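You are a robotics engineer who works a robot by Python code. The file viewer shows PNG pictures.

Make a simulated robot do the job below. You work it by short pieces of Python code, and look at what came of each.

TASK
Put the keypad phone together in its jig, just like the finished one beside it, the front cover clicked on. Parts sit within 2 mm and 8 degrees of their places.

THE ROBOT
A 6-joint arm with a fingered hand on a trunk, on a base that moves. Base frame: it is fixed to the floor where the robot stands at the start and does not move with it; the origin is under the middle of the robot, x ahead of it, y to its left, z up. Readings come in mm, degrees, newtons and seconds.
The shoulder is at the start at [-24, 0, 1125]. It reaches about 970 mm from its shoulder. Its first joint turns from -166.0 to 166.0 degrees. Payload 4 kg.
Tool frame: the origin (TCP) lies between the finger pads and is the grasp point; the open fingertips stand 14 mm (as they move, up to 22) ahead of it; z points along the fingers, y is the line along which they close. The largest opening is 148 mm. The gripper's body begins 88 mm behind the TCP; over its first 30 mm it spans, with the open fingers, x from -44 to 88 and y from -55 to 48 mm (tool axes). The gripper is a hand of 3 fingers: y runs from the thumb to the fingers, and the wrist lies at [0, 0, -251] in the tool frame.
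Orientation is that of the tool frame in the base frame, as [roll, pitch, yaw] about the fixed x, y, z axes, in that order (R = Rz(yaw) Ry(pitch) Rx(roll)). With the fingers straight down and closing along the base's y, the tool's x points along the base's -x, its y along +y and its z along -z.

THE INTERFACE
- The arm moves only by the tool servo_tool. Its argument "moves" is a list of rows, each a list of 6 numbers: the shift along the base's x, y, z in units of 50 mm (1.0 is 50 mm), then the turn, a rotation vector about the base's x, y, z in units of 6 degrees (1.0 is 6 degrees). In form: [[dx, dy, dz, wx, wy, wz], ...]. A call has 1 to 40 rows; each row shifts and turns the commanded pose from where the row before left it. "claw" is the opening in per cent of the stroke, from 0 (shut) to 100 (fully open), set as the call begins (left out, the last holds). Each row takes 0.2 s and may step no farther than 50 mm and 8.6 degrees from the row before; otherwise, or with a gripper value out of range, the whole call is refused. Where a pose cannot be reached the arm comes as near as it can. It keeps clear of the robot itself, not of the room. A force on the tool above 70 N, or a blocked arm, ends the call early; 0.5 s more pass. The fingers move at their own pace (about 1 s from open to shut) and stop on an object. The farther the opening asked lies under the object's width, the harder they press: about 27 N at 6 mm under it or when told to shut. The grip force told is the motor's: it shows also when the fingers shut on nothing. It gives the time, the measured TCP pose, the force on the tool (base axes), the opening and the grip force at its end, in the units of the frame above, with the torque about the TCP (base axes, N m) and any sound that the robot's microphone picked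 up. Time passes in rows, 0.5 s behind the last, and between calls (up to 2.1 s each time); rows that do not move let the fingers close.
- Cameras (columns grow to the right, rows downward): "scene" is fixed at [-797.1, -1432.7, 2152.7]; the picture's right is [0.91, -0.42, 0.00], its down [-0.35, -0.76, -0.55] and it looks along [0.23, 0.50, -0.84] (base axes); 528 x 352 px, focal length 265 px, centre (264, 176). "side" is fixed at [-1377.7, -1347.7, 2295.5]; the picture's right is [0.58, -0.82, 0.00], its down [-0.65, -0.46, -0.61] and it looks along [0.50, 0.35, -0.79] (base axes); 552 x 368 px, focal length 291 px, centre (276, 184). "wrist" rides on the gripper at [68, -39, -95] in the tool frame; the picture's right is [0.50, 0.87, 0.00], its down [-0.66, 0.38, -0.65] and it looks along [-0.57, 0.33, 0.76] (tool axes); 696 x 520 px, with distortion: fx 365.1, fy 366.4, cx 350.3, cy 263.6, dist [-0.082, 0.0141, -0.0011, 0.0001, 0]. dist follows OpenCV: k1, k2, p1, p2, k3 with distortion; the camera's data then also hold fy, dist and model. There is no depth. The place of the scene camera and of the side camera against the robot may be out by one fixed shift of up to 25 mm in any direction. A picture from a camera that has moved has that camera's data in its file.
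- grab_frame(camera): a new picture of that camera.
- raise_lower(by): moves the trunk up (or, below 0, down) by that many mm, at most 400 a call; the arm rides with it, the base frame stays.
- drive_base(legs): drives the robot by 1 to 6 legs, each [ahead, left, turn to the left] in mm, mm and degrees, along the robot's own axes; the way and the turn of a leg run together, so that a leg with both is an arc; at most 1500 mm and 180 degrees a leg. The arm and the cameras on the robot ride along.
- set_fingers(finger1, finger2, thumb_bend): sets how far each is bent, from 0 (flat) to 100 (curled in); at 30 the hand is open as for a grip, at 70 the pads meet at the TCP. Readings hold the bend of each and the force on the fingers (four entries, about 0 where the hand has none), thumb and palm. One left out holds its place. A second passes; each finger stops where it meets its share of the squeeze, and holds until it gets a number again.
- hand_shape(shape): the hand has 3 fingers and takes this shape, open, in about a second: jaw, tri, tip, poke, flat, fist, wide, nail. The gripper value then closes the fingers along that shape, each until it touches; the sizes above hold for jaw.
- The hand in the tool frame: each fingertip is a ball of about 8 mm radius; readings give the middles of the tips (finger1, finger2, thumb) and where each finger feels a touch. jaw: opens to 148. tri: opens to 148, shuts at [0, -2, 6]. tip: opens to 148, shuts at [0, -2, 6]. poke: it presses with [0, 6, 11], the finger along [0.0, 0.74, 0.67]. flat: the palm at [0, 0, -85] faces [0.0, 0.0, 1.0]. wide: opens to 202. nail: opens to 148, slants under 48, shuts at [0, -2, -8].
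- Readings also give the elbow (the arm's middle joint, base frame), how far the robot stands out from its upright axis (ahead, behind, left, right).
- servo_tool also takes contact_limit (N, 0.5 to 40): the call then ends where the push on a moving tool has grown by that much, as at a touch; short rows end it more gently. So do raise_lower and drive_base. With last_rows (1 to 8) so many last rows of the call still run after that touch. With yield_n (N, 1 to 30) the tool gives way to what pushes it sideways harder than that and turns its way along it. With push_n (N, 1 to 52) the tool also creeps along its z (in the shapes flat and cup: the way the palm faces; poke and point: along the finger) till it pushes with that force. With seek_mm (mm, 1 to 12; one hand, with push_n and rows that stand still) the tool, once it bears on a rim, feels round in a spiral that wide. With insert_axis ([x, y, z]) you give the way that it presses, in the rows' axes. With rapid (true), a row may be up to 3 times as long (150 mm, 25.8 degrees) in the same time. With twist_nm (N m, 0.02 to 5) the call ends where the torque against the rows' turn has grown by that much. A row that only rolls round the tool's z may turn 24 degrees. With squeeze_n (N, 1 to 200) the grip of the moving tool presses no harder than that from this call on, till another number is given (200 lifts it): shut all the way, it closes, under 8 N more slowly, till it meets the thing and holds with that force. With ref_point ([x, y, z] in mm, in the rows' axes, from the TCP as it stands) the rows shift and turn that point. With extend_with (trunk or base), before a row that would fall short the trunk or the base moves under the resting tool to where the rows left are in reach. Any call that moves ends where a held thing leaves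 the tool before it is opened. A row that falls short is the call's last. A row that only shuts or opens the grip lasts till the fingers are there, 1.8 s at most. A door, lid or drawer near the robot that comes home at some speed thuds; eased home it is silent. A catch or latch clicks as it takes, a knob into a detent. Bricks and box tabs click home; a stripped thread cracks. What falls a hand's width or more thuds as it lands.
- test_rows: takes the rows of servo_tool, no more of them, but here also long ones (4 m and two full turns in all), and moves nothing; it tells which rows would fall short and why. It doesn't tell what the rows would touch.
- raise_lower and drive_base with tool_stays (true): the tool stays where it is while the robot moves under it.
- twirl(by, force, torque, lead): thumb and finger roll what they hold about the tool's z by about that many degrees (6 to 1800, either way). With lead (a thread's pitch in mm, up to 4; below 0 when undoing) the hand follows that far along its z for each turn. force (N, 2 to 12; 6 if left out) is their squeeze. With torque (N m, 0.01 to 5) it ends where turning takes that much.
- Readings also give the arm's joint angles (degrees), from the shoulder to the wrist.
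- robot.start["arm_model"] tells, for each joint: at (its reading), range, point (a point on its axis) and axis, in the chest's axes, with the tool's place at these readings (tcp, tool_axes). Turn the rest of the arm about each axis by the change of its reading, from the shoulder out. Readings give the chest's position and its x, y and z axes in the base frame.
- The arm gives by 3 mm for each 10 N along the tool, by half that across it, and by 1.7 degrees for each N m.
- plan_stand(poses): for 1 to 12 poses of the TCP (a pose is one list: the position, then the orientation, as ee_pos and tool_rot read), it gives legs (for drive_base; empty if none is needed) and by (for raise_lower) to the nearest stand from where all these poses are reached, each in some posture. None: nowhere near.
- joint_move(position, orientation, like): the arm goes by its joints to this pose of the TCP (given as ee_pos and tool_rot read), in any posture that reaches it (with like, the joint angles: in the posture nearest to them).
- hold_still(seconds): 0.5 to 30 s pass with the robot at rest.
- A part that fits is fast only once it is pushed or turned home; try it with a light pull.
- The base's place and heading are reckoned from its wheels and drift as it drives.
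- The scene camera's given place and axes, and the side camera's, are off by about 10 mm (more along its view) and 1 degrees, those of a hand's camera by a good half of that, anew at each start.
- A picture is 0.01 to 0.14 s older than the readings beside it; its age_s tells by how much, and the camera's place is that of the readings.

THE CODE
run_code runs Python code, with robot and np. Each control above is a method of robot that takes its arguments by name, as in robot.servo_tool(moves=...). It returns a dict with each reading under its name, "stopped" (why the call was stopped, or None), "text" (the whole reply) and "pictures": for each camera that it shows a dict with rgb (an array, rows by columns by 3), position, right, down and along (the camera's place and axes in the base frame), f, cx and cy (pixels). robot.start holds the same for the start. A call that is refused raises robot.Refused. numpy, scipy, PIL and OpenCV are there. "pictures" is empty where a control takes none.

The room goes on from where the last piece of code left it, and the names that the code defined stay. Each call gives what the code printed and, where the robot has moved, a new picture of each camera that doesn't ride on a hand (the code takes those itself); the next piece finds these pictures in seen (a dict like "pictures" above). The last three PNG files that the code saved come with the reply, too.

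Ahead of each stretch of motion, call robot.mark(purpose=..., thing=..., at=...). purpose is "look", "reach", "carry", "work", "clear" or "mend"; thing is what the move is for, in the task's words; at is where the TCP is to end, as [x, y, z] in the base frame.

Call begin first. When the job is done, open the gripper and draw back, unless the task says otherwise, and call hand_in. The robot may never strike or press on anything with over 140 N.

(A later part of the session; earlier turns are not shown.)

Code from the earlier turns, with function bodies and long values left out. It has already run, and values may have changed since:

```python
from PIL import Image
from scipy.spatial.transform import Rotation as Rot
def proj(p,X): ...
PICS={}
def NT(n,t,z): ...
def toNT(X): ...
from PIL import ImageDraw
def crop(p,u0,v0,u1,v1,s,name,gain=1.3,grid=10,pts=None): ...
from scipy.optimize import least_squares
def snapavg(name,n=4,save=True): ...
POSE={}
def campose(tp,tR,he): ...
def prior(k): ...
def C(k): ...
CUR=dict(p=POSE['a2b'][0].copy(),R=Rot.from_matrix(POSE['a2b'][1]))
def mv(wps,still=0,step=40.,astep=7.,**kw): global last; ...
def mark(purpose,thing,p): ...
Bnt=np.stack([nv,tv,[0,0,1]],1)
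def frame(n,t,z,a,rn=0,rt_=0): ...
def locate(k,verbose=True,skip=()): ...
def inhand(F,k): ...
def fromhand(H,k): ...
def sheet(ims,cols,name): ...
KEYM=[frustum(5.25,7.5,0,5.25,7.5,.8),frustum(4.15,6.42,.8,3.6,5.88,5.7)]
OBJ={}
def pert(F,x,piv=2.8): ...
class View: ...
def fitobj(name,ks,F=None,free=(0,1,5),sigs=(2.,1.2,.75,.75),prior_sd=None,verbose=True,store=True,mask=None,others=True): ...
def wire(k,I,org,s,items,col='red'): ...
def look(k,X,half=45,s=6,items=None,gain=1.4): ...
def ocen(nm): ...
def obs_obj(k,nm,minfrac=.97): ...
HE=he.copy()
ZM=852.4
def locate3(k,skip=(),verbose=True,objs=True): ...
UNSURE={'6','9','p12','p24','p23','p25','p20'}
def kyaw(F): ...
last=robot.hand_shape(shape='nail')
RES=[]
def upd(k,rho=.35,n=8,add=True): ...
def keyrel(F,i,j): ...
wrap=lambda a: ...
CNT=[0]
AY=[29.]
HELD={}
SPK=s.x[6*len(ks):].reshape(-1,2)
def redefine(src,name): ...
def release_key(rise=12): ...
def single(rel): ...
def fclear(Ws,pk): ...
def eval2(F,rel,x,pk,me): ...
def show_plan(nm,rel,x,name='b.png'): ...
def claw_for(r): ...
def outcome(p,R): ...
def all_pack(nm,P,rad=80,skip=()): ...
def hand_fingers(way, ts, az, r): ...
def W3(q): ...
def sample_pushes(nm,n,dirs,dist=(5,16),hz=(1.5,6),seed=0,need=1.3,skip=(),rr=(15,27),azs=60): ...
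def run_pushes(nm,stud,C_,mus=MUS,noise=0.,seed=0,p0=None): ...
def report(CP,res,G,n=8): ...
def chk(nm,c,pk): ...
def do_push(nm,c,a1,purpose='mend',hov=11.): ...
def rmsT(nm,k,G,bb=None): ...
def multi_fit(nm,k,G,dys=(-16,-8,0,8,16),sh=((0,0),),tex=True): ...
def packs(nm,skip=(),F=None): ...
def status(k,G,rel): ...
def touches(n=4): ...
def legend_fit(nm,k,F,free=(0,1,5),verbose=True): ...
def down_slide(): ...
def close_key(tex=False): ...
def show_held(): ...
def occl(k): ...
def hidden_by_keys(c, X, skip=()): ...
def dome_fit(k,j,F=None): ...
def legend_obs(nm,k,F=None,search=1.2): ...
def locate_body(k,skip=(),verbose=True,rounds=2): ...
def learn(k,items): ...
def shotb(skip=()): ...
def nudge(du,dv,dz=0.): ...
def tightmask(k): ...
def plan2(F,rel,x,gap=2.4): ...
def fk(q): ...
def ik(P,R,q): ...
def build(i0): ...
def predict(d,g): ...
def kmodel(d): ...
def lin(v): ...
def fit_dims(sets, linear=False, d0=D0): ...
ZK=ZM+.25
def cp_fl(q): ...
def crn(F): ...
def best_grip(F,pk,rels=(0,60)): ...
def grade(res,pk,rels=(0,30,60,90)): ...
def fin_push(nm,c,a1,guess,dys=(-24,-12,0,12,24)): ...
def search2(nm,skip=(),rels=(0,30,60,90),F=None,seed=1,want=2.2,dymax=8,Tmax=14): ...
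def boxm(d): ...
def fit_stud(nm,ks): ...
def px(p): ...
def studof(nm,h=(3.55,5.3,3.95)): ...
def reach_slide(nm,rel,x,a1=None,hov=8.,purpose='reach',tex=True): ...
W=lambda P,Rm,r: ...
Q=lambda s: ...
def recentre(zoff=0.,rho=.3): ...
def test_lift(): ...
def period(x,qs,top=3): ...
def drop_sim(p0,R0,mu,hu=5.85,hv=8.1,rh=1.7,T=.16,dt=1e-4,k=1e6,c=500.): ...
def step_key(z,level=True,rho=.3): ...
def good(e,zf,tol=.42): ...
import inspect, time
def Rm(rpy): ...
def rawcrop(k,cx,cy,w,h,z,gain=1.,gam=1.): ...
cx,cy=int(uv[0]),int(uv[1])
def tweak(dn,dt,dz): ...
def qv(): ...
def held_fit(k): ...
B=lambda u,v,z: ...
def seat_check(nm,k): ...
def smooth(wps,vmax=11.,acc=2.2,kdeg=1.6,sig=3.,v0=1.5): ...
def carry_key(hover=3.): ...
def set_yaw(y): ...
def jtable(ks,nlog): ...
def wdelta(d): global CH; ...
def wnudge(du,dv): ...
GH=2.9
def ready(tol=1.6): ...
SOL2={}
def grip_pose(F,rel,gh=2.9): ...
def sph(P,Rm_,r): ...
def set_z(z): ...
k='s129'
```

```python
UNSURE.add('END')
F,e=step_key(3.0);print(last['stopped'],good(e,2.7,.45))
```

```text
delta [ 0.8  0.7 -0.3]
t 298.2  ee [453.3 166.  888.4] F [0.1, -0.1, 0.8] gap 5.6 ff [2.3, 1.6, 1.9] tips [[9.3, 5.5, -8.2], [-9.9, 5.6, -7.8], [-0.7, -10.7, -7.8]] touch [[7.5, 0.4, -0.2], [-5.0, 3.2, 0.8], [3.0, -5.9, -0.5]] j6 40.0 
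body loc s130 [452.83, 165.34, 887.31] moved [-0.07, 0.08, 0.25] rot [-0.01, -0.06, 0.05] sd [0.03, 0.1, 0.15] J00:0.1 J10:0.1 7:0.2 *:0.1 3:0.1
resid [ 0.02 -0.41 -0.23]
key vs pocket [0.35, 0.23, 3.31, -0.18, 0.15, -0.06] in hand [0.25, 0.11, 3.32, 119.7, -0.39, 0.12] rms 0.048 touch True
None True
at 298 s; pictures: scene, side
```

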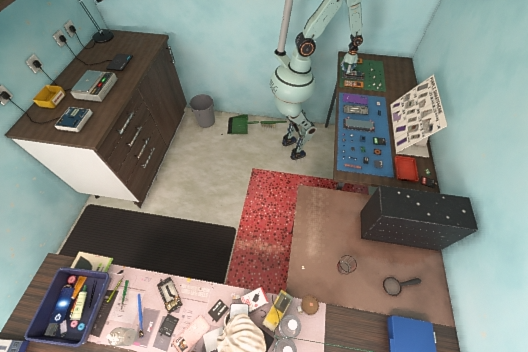

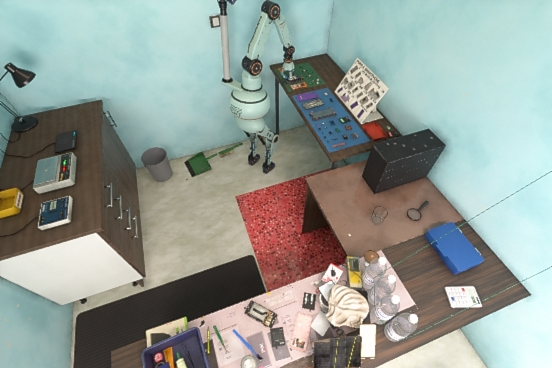

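```python
release_key();HELD.pop('r0',None)
```

```text
t 299.0  ee [453.3 165.9 888.4] F [-0.04, 0.16, -0.13] gap 10.5 ff [0.1, 0.0, 0.0] tips [[11.3, 6.8, -8.3], [-11.8, 6.2, -8.1], [0.2, -14.1, -8.3]] touch None j6 39.9 
t 299.8  ee [451.5 167.4 900.2] F [0.1, -0.4, -0.3] gap 10.6 ff [0.0, 0.0, 0.1] tips [[12.0, 6.3, -7.7], [-11.8, 6.2, -8.1], [0.2, -14.1, -8.3]] touch None j6 40.7 
body loc s131 [451.66, 166.25, 900.32] moved [-0.26, 0.16, 0.46] rot [0.02, -0.05, 0.15] sd [0.05, 0.09, 0.14] J00:0.0 J10:0.1 J20:0.1 J30:0.2 7:0.3 #:0.2 *:0.1
resid [-1.16  0.31  0.71]
SEAT 0 [-0.15, 0.31, 0.33, -1.56, 0.69, 2.6] flat fit [0.09, 0.31, 0.45, -0.95]
at 300 s; pictures: scene, side, c2.png
```

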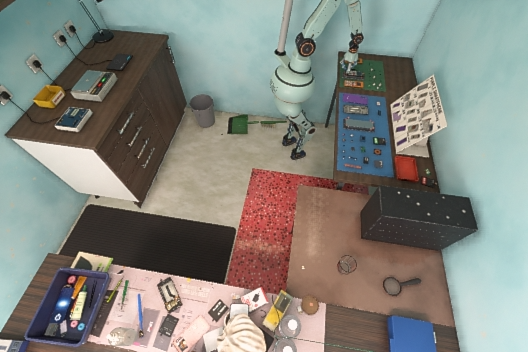

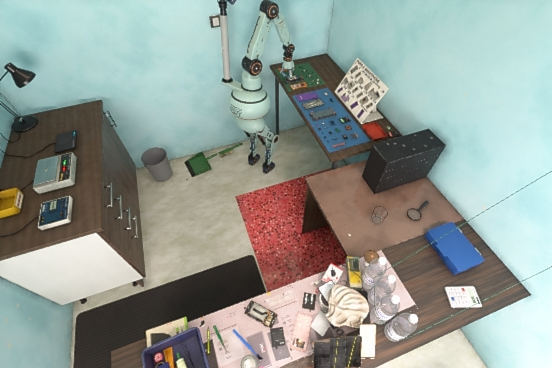

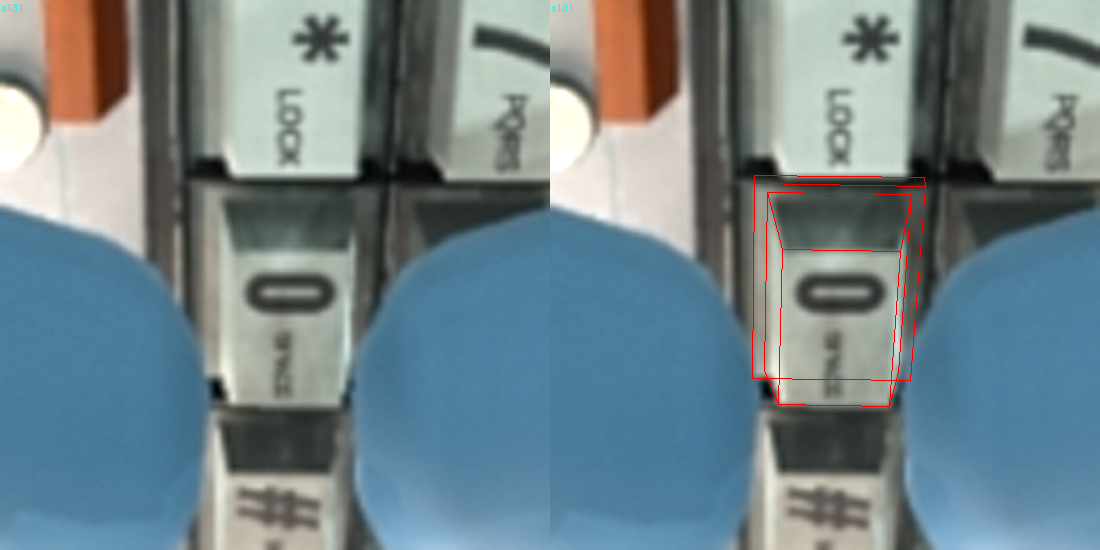

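```python
SOL2['CALL']=search2('CALL',rels=(240,))
k=reach_slide('CALL',240,SOL2['CALL'][240],a1=-145.,hov=9.);show_plan('CALL',240,SOL2['CALL'][240])
```

```text
CALL rel 240 clear 2.2 p05 key 1.1 x [18.5, 0.0, -16.9, 3.1, -0.0]
t 301.7  ee [618.5  67.6 864.7] F [0.6, -0.6, -0.4] gap 19.3 ff [0.1, 0.0, 0.0] tips [[15.5, 9.1, -7.7], [-16.1, 8.7, -8.3], [0.0, -18.3, -7.9]] touch None j6 46.6 
loc s132 [618.1   68.01 863.58] d [-0.19  0.24 -1.13] sd [0.23 0.14 0.21] 6 bad ['p04', 'p14']
resid [-0.41 -0.86 -0.68]
[(4.76, [615.35, 64.57, 852.65, -27.55]), (4.76, [615.35, 64.57, 852.65, -27.55]), (4.76, [615.35, 64.57, 852.65, -27.54]), (4.76, [615.35, 64.57, 852.65, -27.54])]
plan now ((np.float64(1.1853642601015402), 'p05'), np.float64(1.1265449143763941), np.float64(2.8999999999999755)) hand off [-1.1  1.1  1. ] r [18.  18.3 18.3]
at 302 s; pictures: scene, side, c1.png, b.png
```

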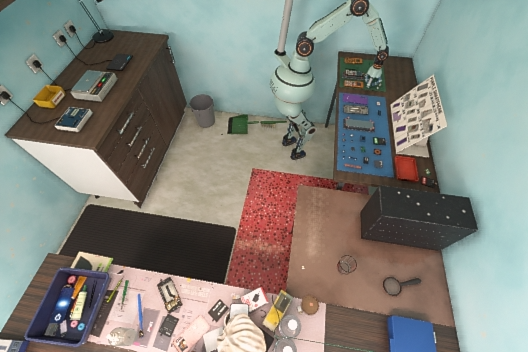

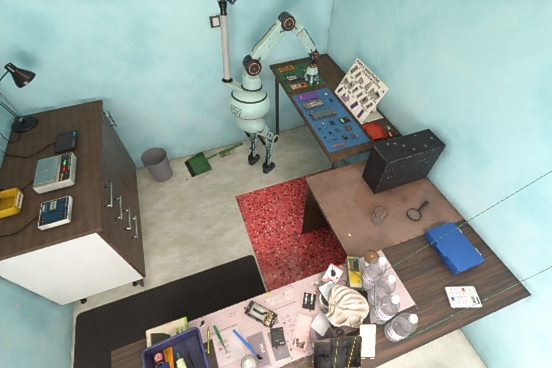

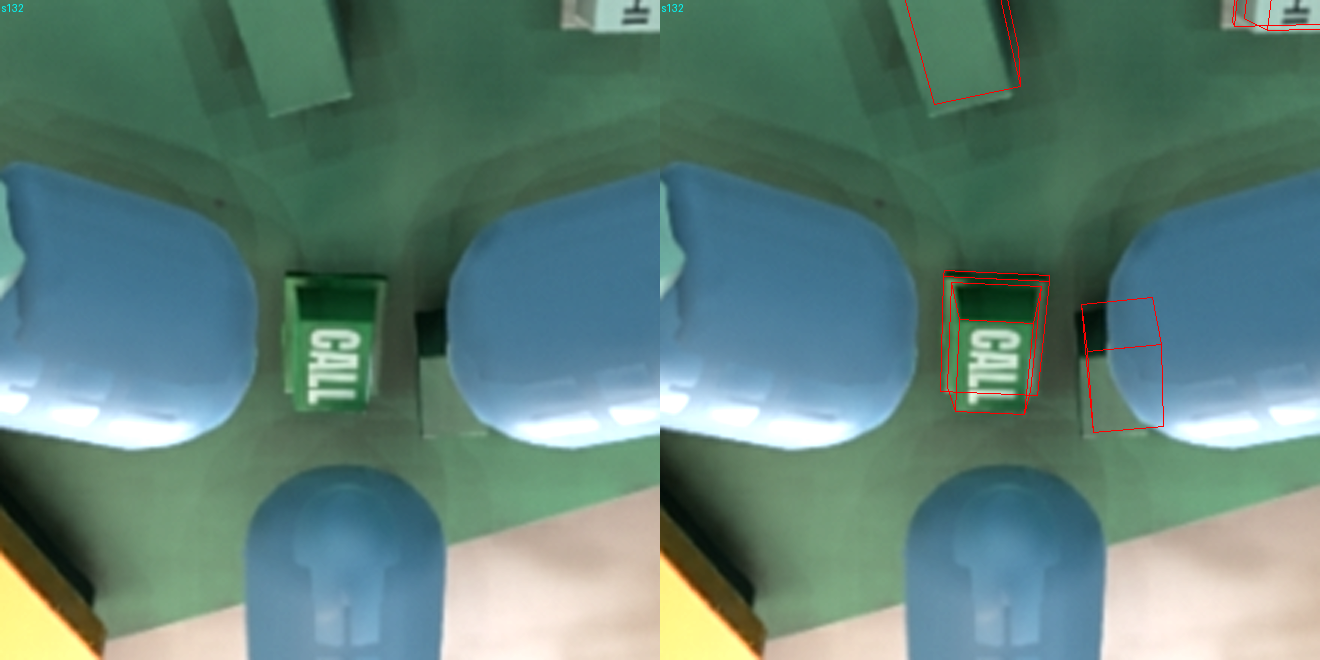

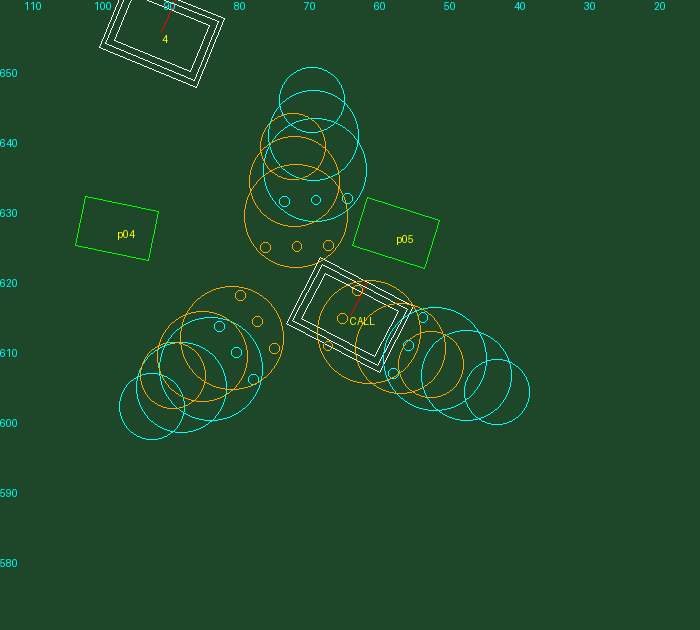

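```python
k='s132';I=crop(PICS[k],0,0,696,520,2,None,gain=1.3,grid=0);wire(k,I,np.array([0,0]),2,list(OBJ.values())).save('c1.png')
```

```text
    sp=specks(k)
    if len(sp):
        for i,q in enumerate(SPK):
            X=NT(*q,ZM)
            if (X-C(k)['position'])@C(k)['along']<20: continue
            d=np.linalg.norm(sp[:,:2]-proj(C(k),X)[0],axis=1)
            if d.min()<5 and not any(np.linalg.norm(it[1]-X)<2 for it in items): items.append(('S%d'%i,X,sp[d.argmin(),:2],.25))
at 302 s; pictures: c1.png
```

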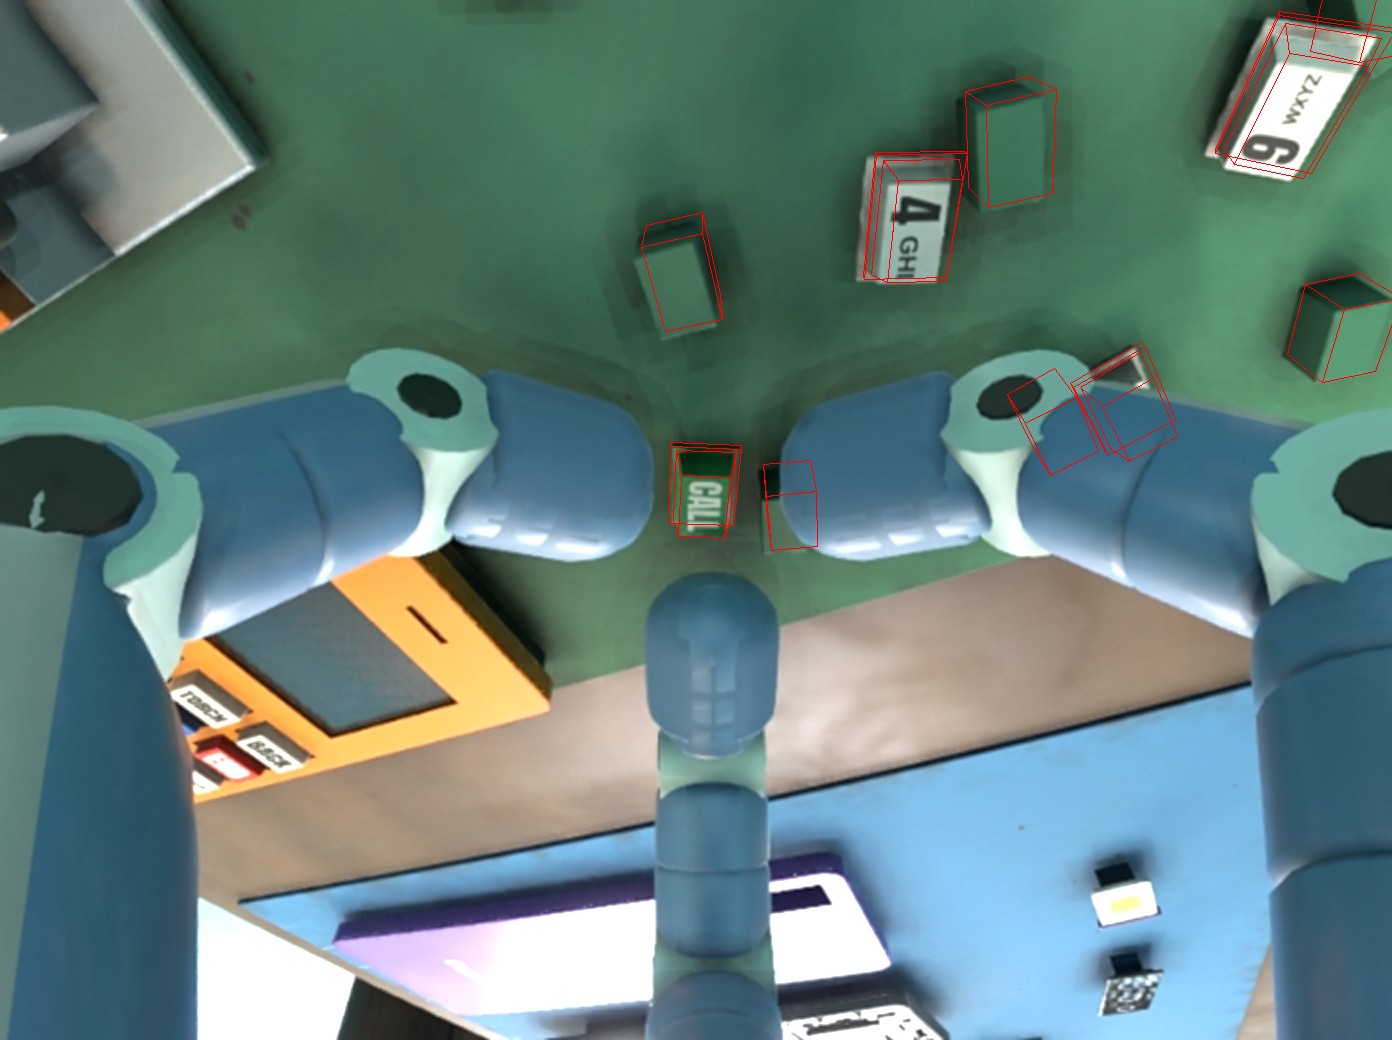

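```python
def locate_near(k,names,verbose=True):
    pr=prior(k);mk=lambda x:(pr[0]+x[:3],Rot.from_rotvec(x[3:],degrees=True).as_matrix()@pr[1])
    for rd in range(2):
        items=[]
        for nm in names:
            uv=obs_obj(k,nm,minfrac=.6)
            if uv is not None: items.append((nm,ocen(nm),uv,.6))
        X=np.array([q[1] for q in items]);uv=np.array([q[2] for q in items])
        s=least_squares(lambda x:np.r_[x/np.array([.8,.8,.8,.1,.1,.1]),((proj(campose(*mk(x),HE),X)-uv)/.7).ravel()],np.zeros(6),loss='soft_l1',f_scale=1.5);POSE[k]=mk(s.x)
    sd=np.sqrt(np.diag(np.linalg.inv(s.jac.T@s.jac)));e=s.fun[6:].reshape(-1,2)*.7
    print('near loc',toNT(POSE[k][0]).round(2),'prior',toNT(pr[0]).round(2),'sd',sd[:3].round(2),[(q[0],x.round(1).tolist()) for q,x in zip(items,e)])
P132=POSE[k];print([q[0] for q in locate(k,verbose=False)],[ (i,np.round(q,1).tolist()) for i,q in enumerate(SPK) if q[1]<140])
locate_near(k,['p04','4','p14','p05','p25'])
I=crop(PICS[k],0,0,696,360,2,None,gain=1.3,grid=0);wire(k,I,np.array([0,0]),2,list(OBJ.values()))
d_=ImageDraw.Draw(I)
for q in SPK:
    X=NT(*q,ZM)
    if (X-C(k)['position'])@C(k)['along']>20: u_,v_=proj(C(k),X)[0]*2+.5;d_.ellipse([u_-6,v_-6,u_+6,v_+6],outline='yellow')
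I.save('c1.png')
```

```text
['finslot', 'fTORCH', 'fBACK'] [(6, [509.3, 120.9]), (7, [519.5, 121.3])]
near loc [618.8  68.  862. ] prior [618.4  67.9 864.7] sd [0.3 0.2 0.9] [('p04', [0.3, -0.6]), ('4', [1.5, 2.2]), ('p14', [-6.4, -0.7])]
at 302 s; pictures: c1.png
```

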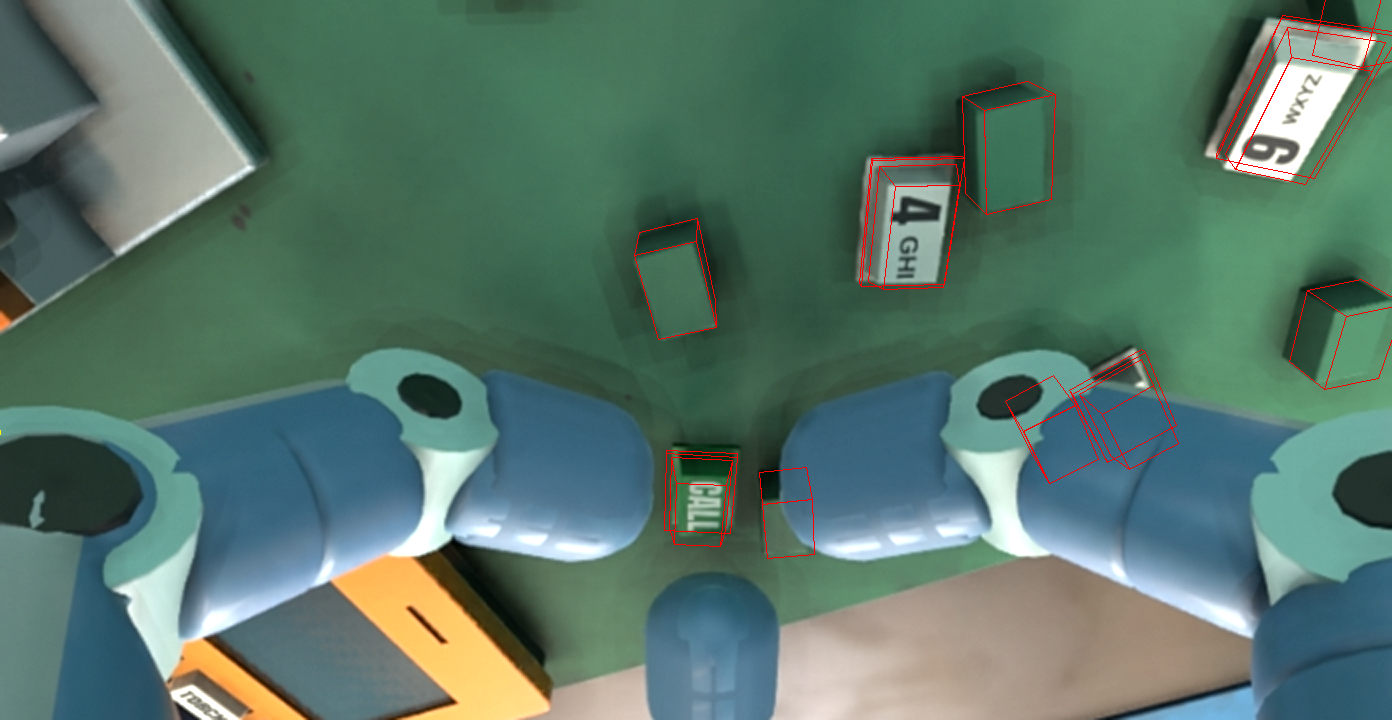

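```python
POSE[k]=P132
ST=sorted(n for n in OBJ if n[0]=='p');A=np.array([[1,int(n[1]),int(n[2])] for n in ST],float);Y=np.array([toNT(OBJ[n][1][0])[:2] for n in ST])
co=np.linalg.lstsq(A,Y,rcond=None)[0];print(co.round(2).tolist());print({n:r.round(1).tolist() for n,r in zip(ST,Y-A@co)})
def studs_in(k,names=None,minfrac=.6):
    out={}
    for nm in names or ST:
        M,F=OBJ[nm];v=View(k,nm,F,mask=tightmask(k))
        if not v.ok or v.frac<minfrac: continue
        P=proj(v.c,F[0]+np.vstack(M)@F[1].T)
        if P.min()<-5 or P[:,0].max()>700 or P[:,1].max()>516: continue
        G=fitobj(nm,[k],free=(0,1,5),mask=tightmask(k),sigs=(2.5,1.6,1,.75),verbose=False,store=False);out[nm]=G
    return out
for k_ in ['s125','s127','s128','s112','s132']:
    o=studs_in(k_);print(k_,{n:(toNT(G[0])[:2]-np.array([1,int(n[1]),int(n[2])])@co).round(2).tolist() for n,G in o.items()})
sheet([look('s132',G[0],40,4,items=[(OBJ[n][0],G)],gain=2.) for n,G in o.items()],4,'c1.png')
```

```text
[[630.56, 257.52], [39.81, -0.8], [-0.74, -39.98]]
{'p00': [-0.0, 0.3], 'p01': [-0.2, -0.0], 'p02': [-0.1, -0.4], 'p03': [-0.1, 0.1], 'p04': [0.1, 0.2], 'p05': [0.2, 0.3], 'p10': [-0.2, 0.0], 'p11': [-0.3, -0.3], 'p12': [0.3, -0.2], 'p13': [0.3, -0.3], 'p14': [-0.0, -0.1], 'p15': [0.0, -0.1], 'p20': [0.2, 0.5], 'p21': [0.0, -0.1], 'p22': [0.2, -0.3], 'p23': [0.1, 0.2], 'p24': [-0.2, 0.3], 'p25': [-0.4, -0.1]}
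s125 {'p00': [-0.75, 0.11], 'p02': [0.13, -0.01], 'p03': [0.02, 0.01], 'p04': [-0.21, -0.15], 'p05': [-0.14, -0.19], 'p10': [0.33, -0.02], 'p13': [0.59, -0.04], 'p14': [0.32, -0.16], 'p15': [0.84, -0.27], 'p20': [0.48, -0.04], 'p22': [0.32, 0.22], 'p23': [0.91, 0.22], 'p24': [-0.03, -0.33], 'p25': [0.29, -0.21]}
s127 {'p00': [-0.38, -0.41], 'p01': [0.14, -0.27], 'p02': [0.06, 0.05], 'p03': [-0.07, 0.02], 'p04': [-0.2, -0.18], 'p05': [1.3, 2.1], 'p10': [0.24, -0.0], 'p12': [0.29, 0.08], 'p13': [0.04, 0.13], 'p14': [-0.09, -0.16], 'p15': [1.27, -0.12], 'p20': [0.2, -0.01], 'p22': [0.13, 0.3], 'p23': [0.86, 0.4], 'p24': [-0.05, -0.17], 'p25': [0.2, -0.01]}
s128 {'p00': [0.51, 0.94], 'p01': [-1.87, 0.91], 'p02': [0.18, 0.09], 'p03': [0.03, 0.07], 'p04': [-0.12, -0.1], 'p05': [1.39, 2.09], 'p10': [0.33, -0.17], 'p12': [0.28, 0.11], 'p13': [0.04, 0.21], 'p14': [0.28, 0.05], 'p15': [2.32, 0.21], 'p20': [0.13, -0.14], 'p22': [0.11, 0.29], 'p23': [0.76, 0.43], 'p24': [-0.06, -0.05], 'p25': [0.19, -0.05]}
s112 {'p00': [-0.1, -0.16], 'p01': [2.7, -1.45], 'p15': [-1.41, -2.24], 'p20': [0.02, -0.12], 'p21': [0.1, -0.15], 'p22': [0.02, -0.16], 'p23': [0.74, -0.21]}
s132 {'p04': [-1.06, -0.37], 'p14': [0.8, -1.05]}
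at 302 s; pictures: c1.png
```

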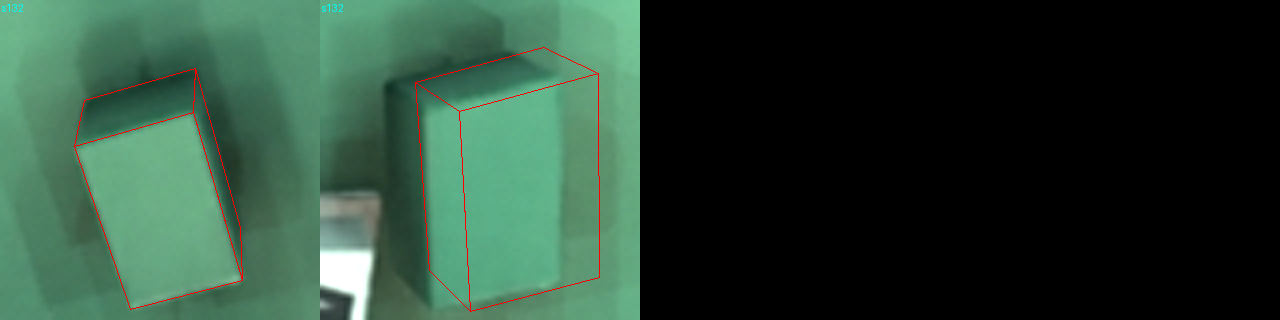

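```python
co2=np.array([[630.55,257.52],[39.99,-.76],[-.76,-39.99]])
for n in ST:
    M,F=OBJ[n];q=np.array([1,int(n[1]),int(n[2])])@co2;OBJ[n]=(M,(NT(q[0],q[1],F[0][2]),F[1]))
def locate_studs(k,names=None,minfrac=.6,verbose=True,rounds=2,maxd=190):
    pr=prior(k);mk=lambda x:(pr[0]+x[:3],Rot.from_rotvec(x[3:],degrees=True).as_matrix()@pr[1])
    for rd in range(rounds):
        o=studs_in(k,[n for n in (names or ST) if np.linalg.norm(OBJ[n][1][0]-C(k)['position'])<maxd],minfrac);c=C(k)
        o={n:G for n,G in o.items() if np.linalg.norm(G[0]-OBJ[n][1][0])<1.5 and abs(wrap(kyaw(G)-kyaw(OBJ[n][1])))<8}
        if len(o)<2: print('few studs');return o
        X=np.array([OBJ[n][1][0]+[0,0,5] for n in o]);uv=np.array([proj(c,G[0]+[0,0,5])[0] for G in o.values()])
        s=least_squares(lambda x:np.r_[x/np.array([.8,.8,.8,.1,.1,.1]),((proj(campose(*mk(x),HE),X)-uv)/.4).ravel()],np.zeros(6),loss='soft_l1',f_scale=1.5);POSE[k]=mk(s.x)
    sd=np.sqrt(np.diag(np.linalg.inv(s.jac.T@s.jac)));e=s.fun[6:].reshape(-1,2)*.4
    if verbose: print('stud loc',k,toNT(POSE[k][0]).round(2).tolist(),'prior',toNT(pr[0]).round(2).tolist(),'sd',sd[:3].round(2).tolist(),[(n,x.round(1).tolist()) for n,x in zip(o,e)])
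    return o
k='s132';POSE[k]=(P132[0]+Bnt@[1.,.35,0],P132[1])
o=locate_studs(k,minfrac=.25)
sheet([look(k,OBJ[n][1][0]+[0,0,4],36,4,items=[OBJ[n]],gain=2.) for n in ('p04','p14','p05','p25')],4,'c1.png')
for k_ in ('s127','s114','s102','s91'):
    sv=POSE[k_];print('was',toNT(sv[0]).round(2).tolist());locate_studs(k_);POSE[k_]=sv
```

```text
stud loc s132 [619.13, 68.61, 864.36] prior [618.39, 67.91, 864.71] sd [0.06, 0.11, 0.18] [('p04', [0.3, -0.3]), ('p05', [-0.3, 0.1]), ('p14', [-0.2, 0.2]), ('p25', [0.2, -0.1])]
was [655.84, 228.4, 855.22]
stud loc s127 [655.88, 228.62, 855.22] prior [656.04, 228.02, 855.42] sd [0.07, 0.08, 0.11] [('p00', [0.3, -5.0]), ('p01', [-0.2, -0.4]), ('p02', [0.1, 0.4]), ('p03', [0.6, 0.0]), ('p10', [-0.8, 0.7]), ('p12', [-0.2, 0.1]), ('p13', [0.5, -0.1]), ('p20', [0.1, -0.0]), ('p22', [0.4, 0.1]), ('p23', [-1.2, 0.0])]
was [690.82, 290.68, 855.33]
stud loc s114 [690.9, 290.87, 855.34] prior [691.45, 290.25, 856.11] sd [0.13, 0.2, 0.23] [('p00', [-0.1, -0.3]), ('p11', [0.3, -0.1]), ('p20', [-0.8, 0.9]), ('p21', [0.3, -0.1]), ('p22', [0.3, -0.1])]
was [711.02, 255.85, 863.26]
stud loc s102 [711.05, 256.17, 863.51] prior [710.6, 255.85, 863.64] sd [0.07, 0.13, 0.29] [('p11', [-0.0, -0.1]), ('p21', [0.0, 0.1])]
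was [707.3, 322.6, 856.16]
stud loc s91 [707.44, 322.74, 856.19] prior [708.13, 322.15, 857.09] sd [0.52, 0.61, 0.47] [('p10', [-0.1, -0.0]), ('p11', [0.0, -0.1])]
at 302 s; pictures: c1.png
```

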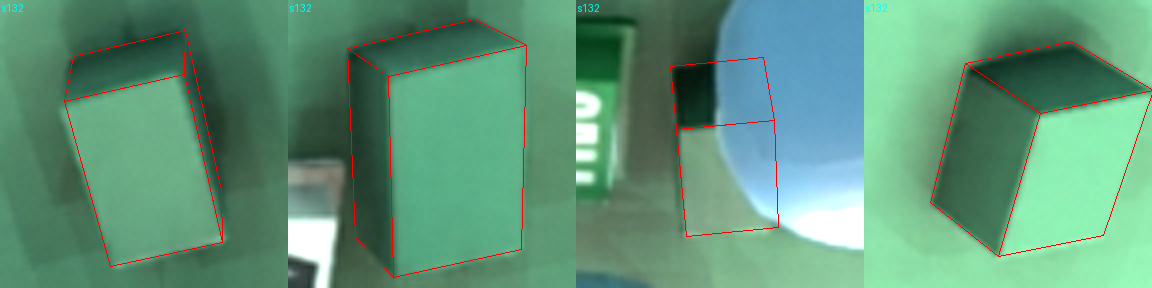

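```python
def shot(skip=(),save=False):
    CNT[0]+=1;k='s%d'%CNT[0];snapavg(k,n=3,save=save);n,t,_=toNT(POSE[k][0])
    if n<585 or t>310: locate3(k,skip=skip);return k
    pr=prior(k);locate3(k,skip=skip,verbose=False);P3=POSE[k];best=None
    for st in (P3,(pr[0]+Bnt@[.6,.6,-.2],pr[1]),pr):
        POSE[k]=st;o=locate_studs(k,minfrac=.25,verbose=False)
        good_=sum(np.linalg.norm(G[0]-OBJ[n_][1][0])<.35 for n_,G in o.items())
        if best is None or good_>best[0]: best=(good_,POSE[k])
        if good_>=4: break
    if best[0]>=2: POSE[k]=best[1];locate_studs(k,minfrac=.25,rounds=1)
    else: POSE[k]=P3;print('loc3 only',toNT(P3[0]).round(2))
    return k
k='s132';RES.pop();upd(k)
F=multi_fit('CALL',k,pert(OBJ['CALL'][1],np.r_[1,0,0,0,0,1]),dys=(-3,0,3),tex=False,sh=((0,0),(0,.7),(0,-.7)))
F4=multi_fit('4',k,OBJ['4'][1],dys=(-3,0,3),tex=False)
SOL2['CALL']=search2('CALL',rels=(240,));HELD['x']=SOL2['CALL'][240].copy();HELD['x'][0]=18.3
pk,me=packs('CALL');print(eval2(F,240,HELD['x'],pk,me))
sheet([look(k,F[0],35,6,items=[],gain=1.8),look(k,F[0],35,6,items=[(KEYM,F)],gain=1.8),look(k,F4[0],42,5,items=[(KEYM,F4)],gain=1.2)],3,'c1.png')
```

```text
resid [ 0.49 -0.33 -0.  ]
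[(4.77, [616.15, 64.67, 852.65, -27.58]), (4.77, [616.15, 64.67, 852.65, -27.58]), (4.77, [616.15, 64.67, 852.65, -27.58]), (4.77, [616.15, 64.67, 852.65, -27.58])]
[(5.94, [655.57, 91.89, 852.65, -21.86]), (5.94, [655.57, 91.89, 852.65, -21.86]), (5.94, [655.57, 91.89, 852.65, -21.86])]
   CALL rel 240 clear 2.2 p05 key 1.1 x [18.6, -0.0, -7.9, 2.8, -0.0]
((np.float64(1.806672208675863), 'p05'), np.float64(1.1264434301667237), np.float64(2.899999999999974))
at 302 s; pictures: c1.png
```

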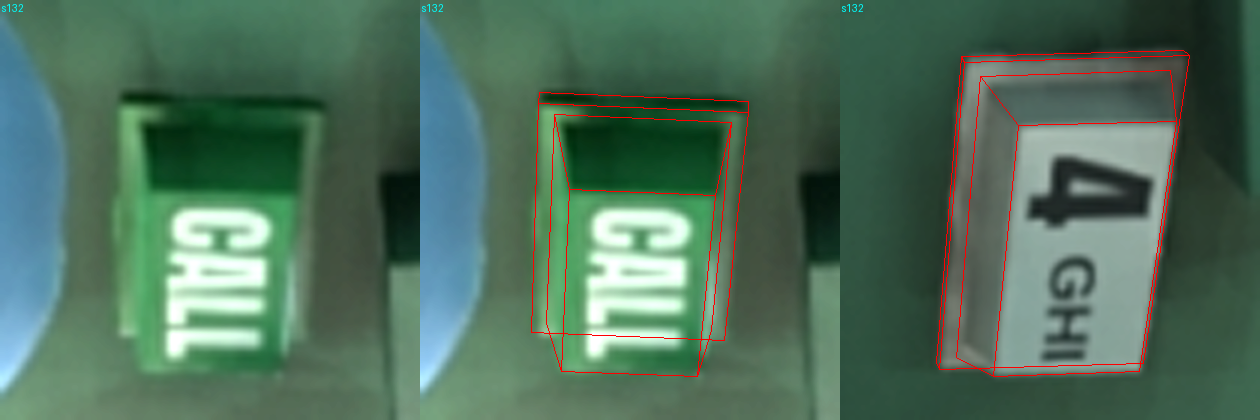

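```python
F=fitobj('CALL',[k],F=pert(F,np.r_[0,0,0,0,0,1.]),free=(0,1),mask=tightmask(k),sigs=(1,.75),verbose=False,store=False);OBJ['CALL']=(KEYM,F)
HELD['x'][2]=-12;HELD['x'][3]=3.2;print(eval2(F,240,HELD['x'],pk,me))
down_slide()
print(last['stopped'],ready())
```

```text
((np.float64(2.060574971571482), 'p05'), np.float64(1.122010950826363), np.float64(2.899999999999974))
t 303.1  ee [616.7  71.8 856.7] F [-0.3, 0.0, -0.2] gap 19.3 ff [0.0, 0.0, 0.0] tips [[15.5, 9.1, -7.7], [-16.1, 8.7, -8.3], [0.0, -18.3, -7.9]] touch None j6 48.7 
t 304.0  ee [616.6  71.7 856.7] F [0.26, 0.04, 0.23] gap 12.6 ff [0.0, 0.0, 0.0] tips [[9.1, 6.5, -10.9], [-8.7, 4.9, -11.5], [0.0, -13.4, -10.7]] touch None j6 48.7 
Traceback (most recent call last):
  File "code277", line 3, in <module>
    down_slide()
    ~~~~~~~~~~^^
  File "code276", line 2, in shot
    CNT[0]+=1;k='s%d'%CNT[0];snapavg(k,n=3,save=save);n,t,_=toNT(POSE[k][0])
                                                                 ~~~~^^^
KeyError: 's133'
at 304 s; pictures: scene, side
```

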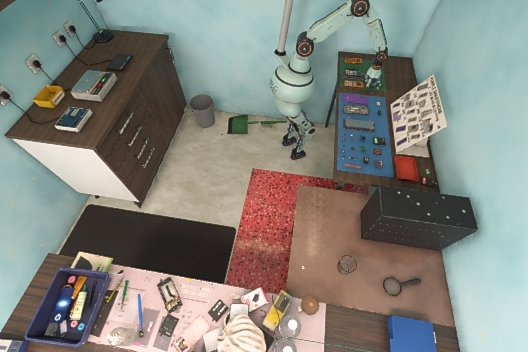

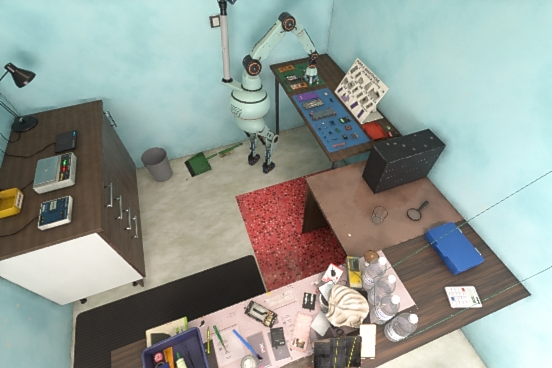

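```python
redefine(inspect.getsource(shot).replace("n,t,_=toNT(POSE[k][0])","n,t,_=toNT(prior(k)[0])"),'shot')
def after_slide():
    nm,rel=HELD['nm'],HELD['rel'];F=OBJ[nm][1];k=shot([nm]);upd(k);HELD['k']=k
    i,d=single(rel);d=F[1]@d;pu=max(0,(F[0]-POSE[k][0])@d-1.2);G=(F[0]-d*pu,F[1]);print('pushed',round(pu,1))
    G=multi_fit(nm,k,G,dys=(-8,0,8),sh=((0,0),(0,1.2),(0,-1.2),(1,0),(-1,0)));status(k,G,rel)
after_slide();print(ready())
```

```text
few studs
stud loc s134 [617.74, 72.87, 855.52] prior [617.43, 71.76, 856.44] sd [0.07, 0.13, 0.25] [('p04', [0.0, -0.0]), ('p14', [-0.0, -0.0])]
resid [-0.47  0.63  0.07]
pushed 6.8
[(4.28, [620.47, 72.64, 852.65, -27.45]), (4.3, [620.5, 72.67, 852.65, -27.59]), (4.34, [620.66, 72.34, 852.65, -34.16]), (4.35, [620.71, 72.34, 852.65, -34.15])]
tips in key frame [[7.6, 3.7, 13.7], [-2.4, -11.1, 14.3], [-14.2, 5.4, 13.7]] height 2.87 rel -118.9 hand tilt [-0.3  0.2]
closing clearance (np.float64(2.9642412985154145), 'p05') centre off (key frame) [1.9 1.  0. ]
False
at 304 s; pictures: c1.png
```

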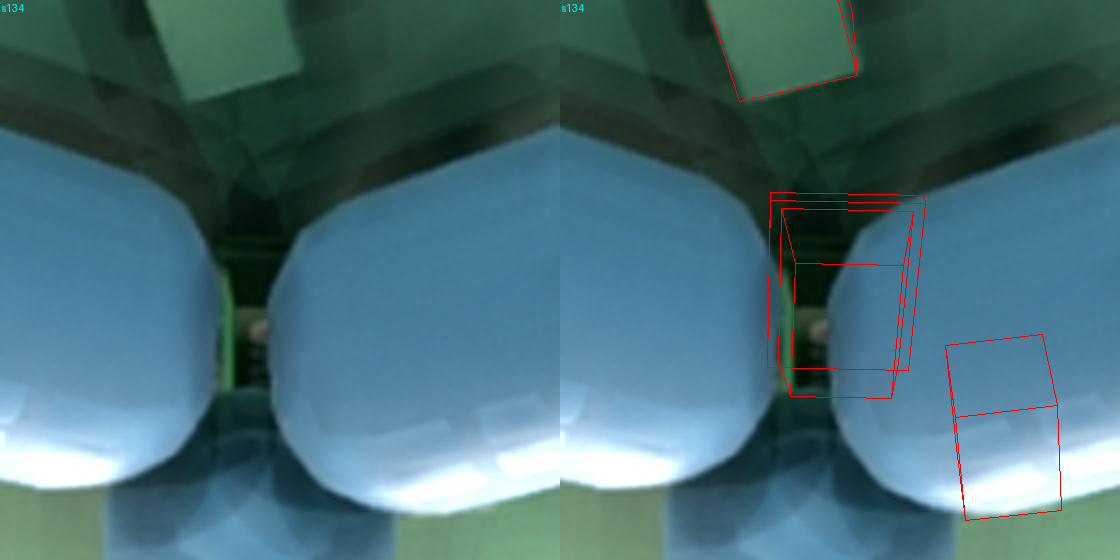

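```python
print(last['text'])
last=robot.hold_still(seconds=.5);print(last['text'])
k=shot(['CALL']);F=OBJ['CALL'][1]
sheet([look('s133',F[0],70,4,items=[],gain=2.) if 's133' in POSE else look('s134',F[0],70,4,items=[],gain=2.),look(k,F[0],70,4,items=[],gain=2.)],2,'c1.png')
```

```text
t: 304.0
ee_pos: [556.2, -275.7, 856.7]
tool_rot: [-179.5, -0.2, 0.5]
contact_force: [0.4, -0.4, 1.0]
mean force: [0.26, 0.04, 0.23]
moment: [0.0, 0.0, -0.03]
finger_gap: 12.6
gripper_force: 0.1
shape: nail
bend: [74.0, 74.0, 60.0]
finger forces: [0.0, 0.0, 0.0, 0.0, 0.0, 0.0]
fingertips: [[9.1, 6.5, -10.9], [-8.7, 4.9, -11.5], [0.0, -13.4, -10.7]]
joint angles: [33.6, 35.8, 0.0, 105.3, 8.4, 33.0, 48.7]
elbow: [387.1, -138.4, 1374.7]
joints allow a turn about the tool's z of: [120.0, -220.0]
trunk travel left (down, up): [-275.0, 42.0]
robot x, y, heading: [174.0, -0.8, -0.5]
stands out: [484.0, 278.0, 360.0, 334.0]
chest position: [113.7, 0.2, 1129.3]
chest axes: [[0.9912, -0.0062, -0.1322], [0.0063, 1.0, 0.0], [0.1322, -0.0008, 0.9912]]
t: 304.5
ee_pos: [556.5, -275.4, 857.0]
tool_rot: [-179.5, -0.2, 0.5]
contact_force: [0.0, -0.2, 1.1]
mean force: [0.4, 0.19, 1.59]
moment: [0.0, 0.02, -0.04]
finger_gap: 13.8
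gripper_force: 0.1
shape: nail
bend: [72.0, 72.0, 59.0]
finger forces: [0.1, 1.2, 0.1, 0.0, 0.0, 0.0]
fingertips: [[12.9, 7.1, -7.9], [-11.8, 6.9, -8.9], [0.1, -14.6, -7.7]]
touch: [-, [-5.5, 7.6, -2.1], -]
joint angles: [33.6, 35.7, 0.0, 105.3, 8.4, 33.1, 48.7]
elbow: [383.6, -139.0, 1377.3]
trunk travel left (down, up): [-275.0, 42.0]
robot x, y, heading: [174.0, -0.8, -0.5]
stands out: [484.0, 278.0, 360.0, 334.0]
chest position: [113.6, 0.2, 1129.3]
chest axes: [[0.9912, -0.0062, -0.1322], [0.0063, 1.0, 0.0], [0.1322, -0.0008, 0.9912]]
stud loc s135 [617.79, 73.09, 856.25] prior [617.5, 72.02, 856.85] sd [0.07, 0.13, 0.26] [('p04', [-0.1, -0.3]), ('p14', [0.1, 0.2])]
at 305 s; pictures: scene, side, c1.png
```

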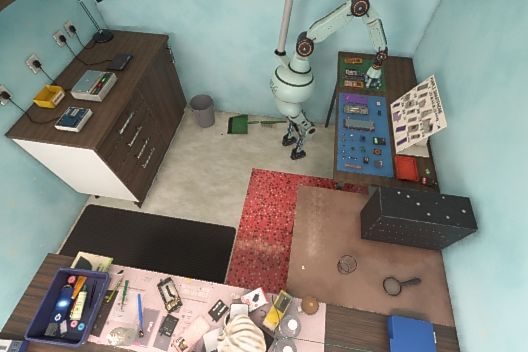

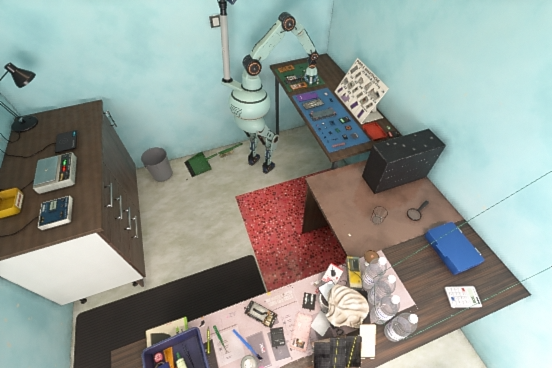

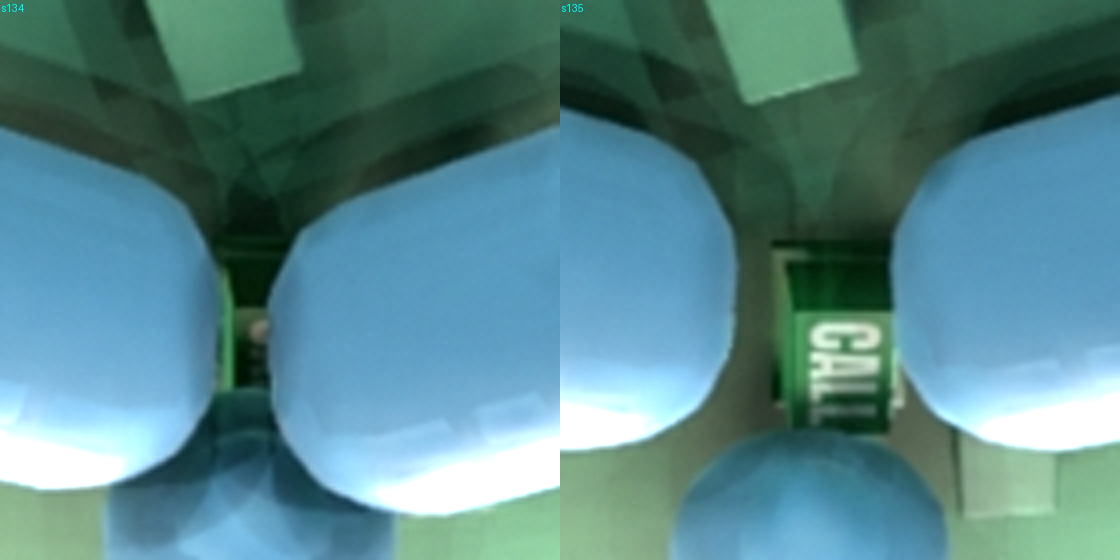

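```python
upd(k,add=False);HELD['k']=k
G=multi_fit('CALL',k,frame(617.8,69.3,ZK,-26),dys=(-4,0,4),sh=((0,0),(0,1.2),(0,-1.2),(1,0),(-1,0)));status(k,G,240)
pk,me=packs('CALL');P_,R_=grip_pose(G,240,GH);print('centred grip clear',[fclear([sph(P_,R_.as_matrix(),r)],pk) for r in (14.9,13,11.3)])
redefine(inspect.getsource(down_slide).replace("mv([],still=1,claw=9.5)","mv([],still=3,claw=9.5,squeeze_n=2)"),'down_slide')
```

```text
resid [-0.47  0.63  0.07]
[(4.56, [618.71, 69.12, 852.65, -26.51]), (4.56, [618.72, 69.12, 852.65, -26.35]), (4.56, [618.73, 69.12, 852.65, -26.27]), (4.56, [618.73, 69.11, 852.65, -26.24])]
tips in key frame [[10.0, 10.7, 11.5], [-2.5, -10.6, 12.4], [-15.2, 10.5, 11.4]] height 3.6 rel -119.9 hand tilt [-0.2  0.2]
closing clearance (np.float64(3.3781626082638674), 'p05') centre off (key frame) [ 1.9 -3.2 -0.7]
centred grip clear [(np.float64(1.1738567511021216), 'p05'), (np.float64(0.5437758431421571), 'p05'), (np.float64(-0.013413982086475151), 'p05')]
at 305 s; pictures: c1.png
```

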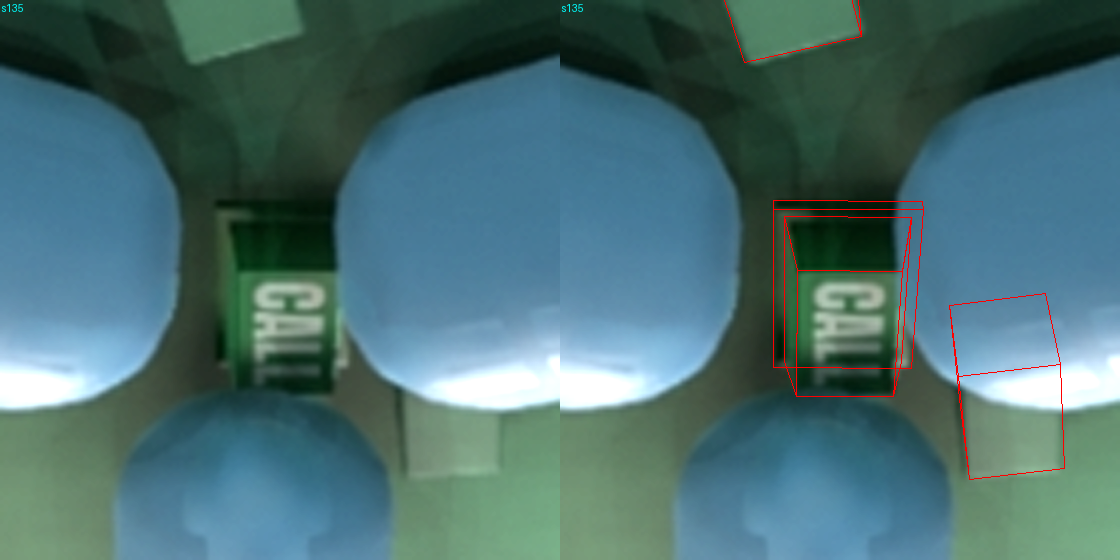

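```python
for dv in (2.,2.5,3.):
    Pq=P_+G[1]@[0,dv,0];print(dv,[round(fclear([sph(Pq,R_.as_matrix(),r)],pk)[0],1) for r in (17.5,14.9,13,11.3)],fclear([sph(Pq,R_.as_matrix(),17.5)],me))
Pq=P_+G[1]@[-.2,2.4,0];mark('reach','CALL key',Pq)
CUR['p']=CUR['p']+.3*(POSE['s134'][0]-CUR['p']);print(toNT(Pq-CUR['p']),claw_for(17.6))
mv([(CUR['p'].copy(),CUR['R'],3),(Pq,R_,3)],still=1,claw=claw_for(17.6),squeeze_n=200)
k=shot(['CALL']);upd(k);HELD['k']=k;G=multi_fit('CALL',k,G,dys=(-4,0,4));status(k,G,240)
```

```text
2.0 [np.float64(2.6), np.float64(2.1), np.float64(1.8), np.float64(1.6)] (np.float64(2.6550457530692366), 'CALL')
2.5 [np.float64(2.5), np.float64(2.0), np.float64(1.7), np.float64(1.5)] (np.float64(2.2215458713444765), 'CALL')
3.0 [np.float64(2.4), np.float64(2.0), np.float64(1.7), np.float64(1.4)] (np.float64(1.794386147176283), 'CALL')
[ 1.1 -1.   0.1] 12.676470588235295
t 305.6  ee [616.8  71.2 856.6] F [0.6, 0.6, 0.6] gap 18.9 ff [0.0, 0.0, 0.1] tips [[15.1, 8.4, -7.6], [-15.9, 8.5, -8.3], [-0.1, -17.2, -8.3]] touch None j6 48.5 
stud loc s136 [617.76, 72.02, 856.75] prior [617.23, 71.84, 857.2] sd [0.07, 0.13, 0.25] [('p04', [-0.0, -0.2]), ('p14', [0.0, 0.1])]
resid [-1.25  0.68  1.12]
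[(4.35, [618.77, 69.25, 852.65, -25.55]), (4.35, [618.77, 69.25, 852.65, -25.55]), (4.35, [618.77, 69.25, 852.65, -25.55])]
tips in key frame [[12.9, 10.7, 11.7], [-3.0, -16.0, 12.4], [-16.9, 10.8, 12.5]] height 4.1 rel -120.9 hand tilt [-0.3  0.2]
closing clearance (np.float64(2.6427971375167267), 'p05') centre off (key frame) [ 1.5 -2.1 -1.2]
at 306 s; pictures: scene, side, c1.png
```

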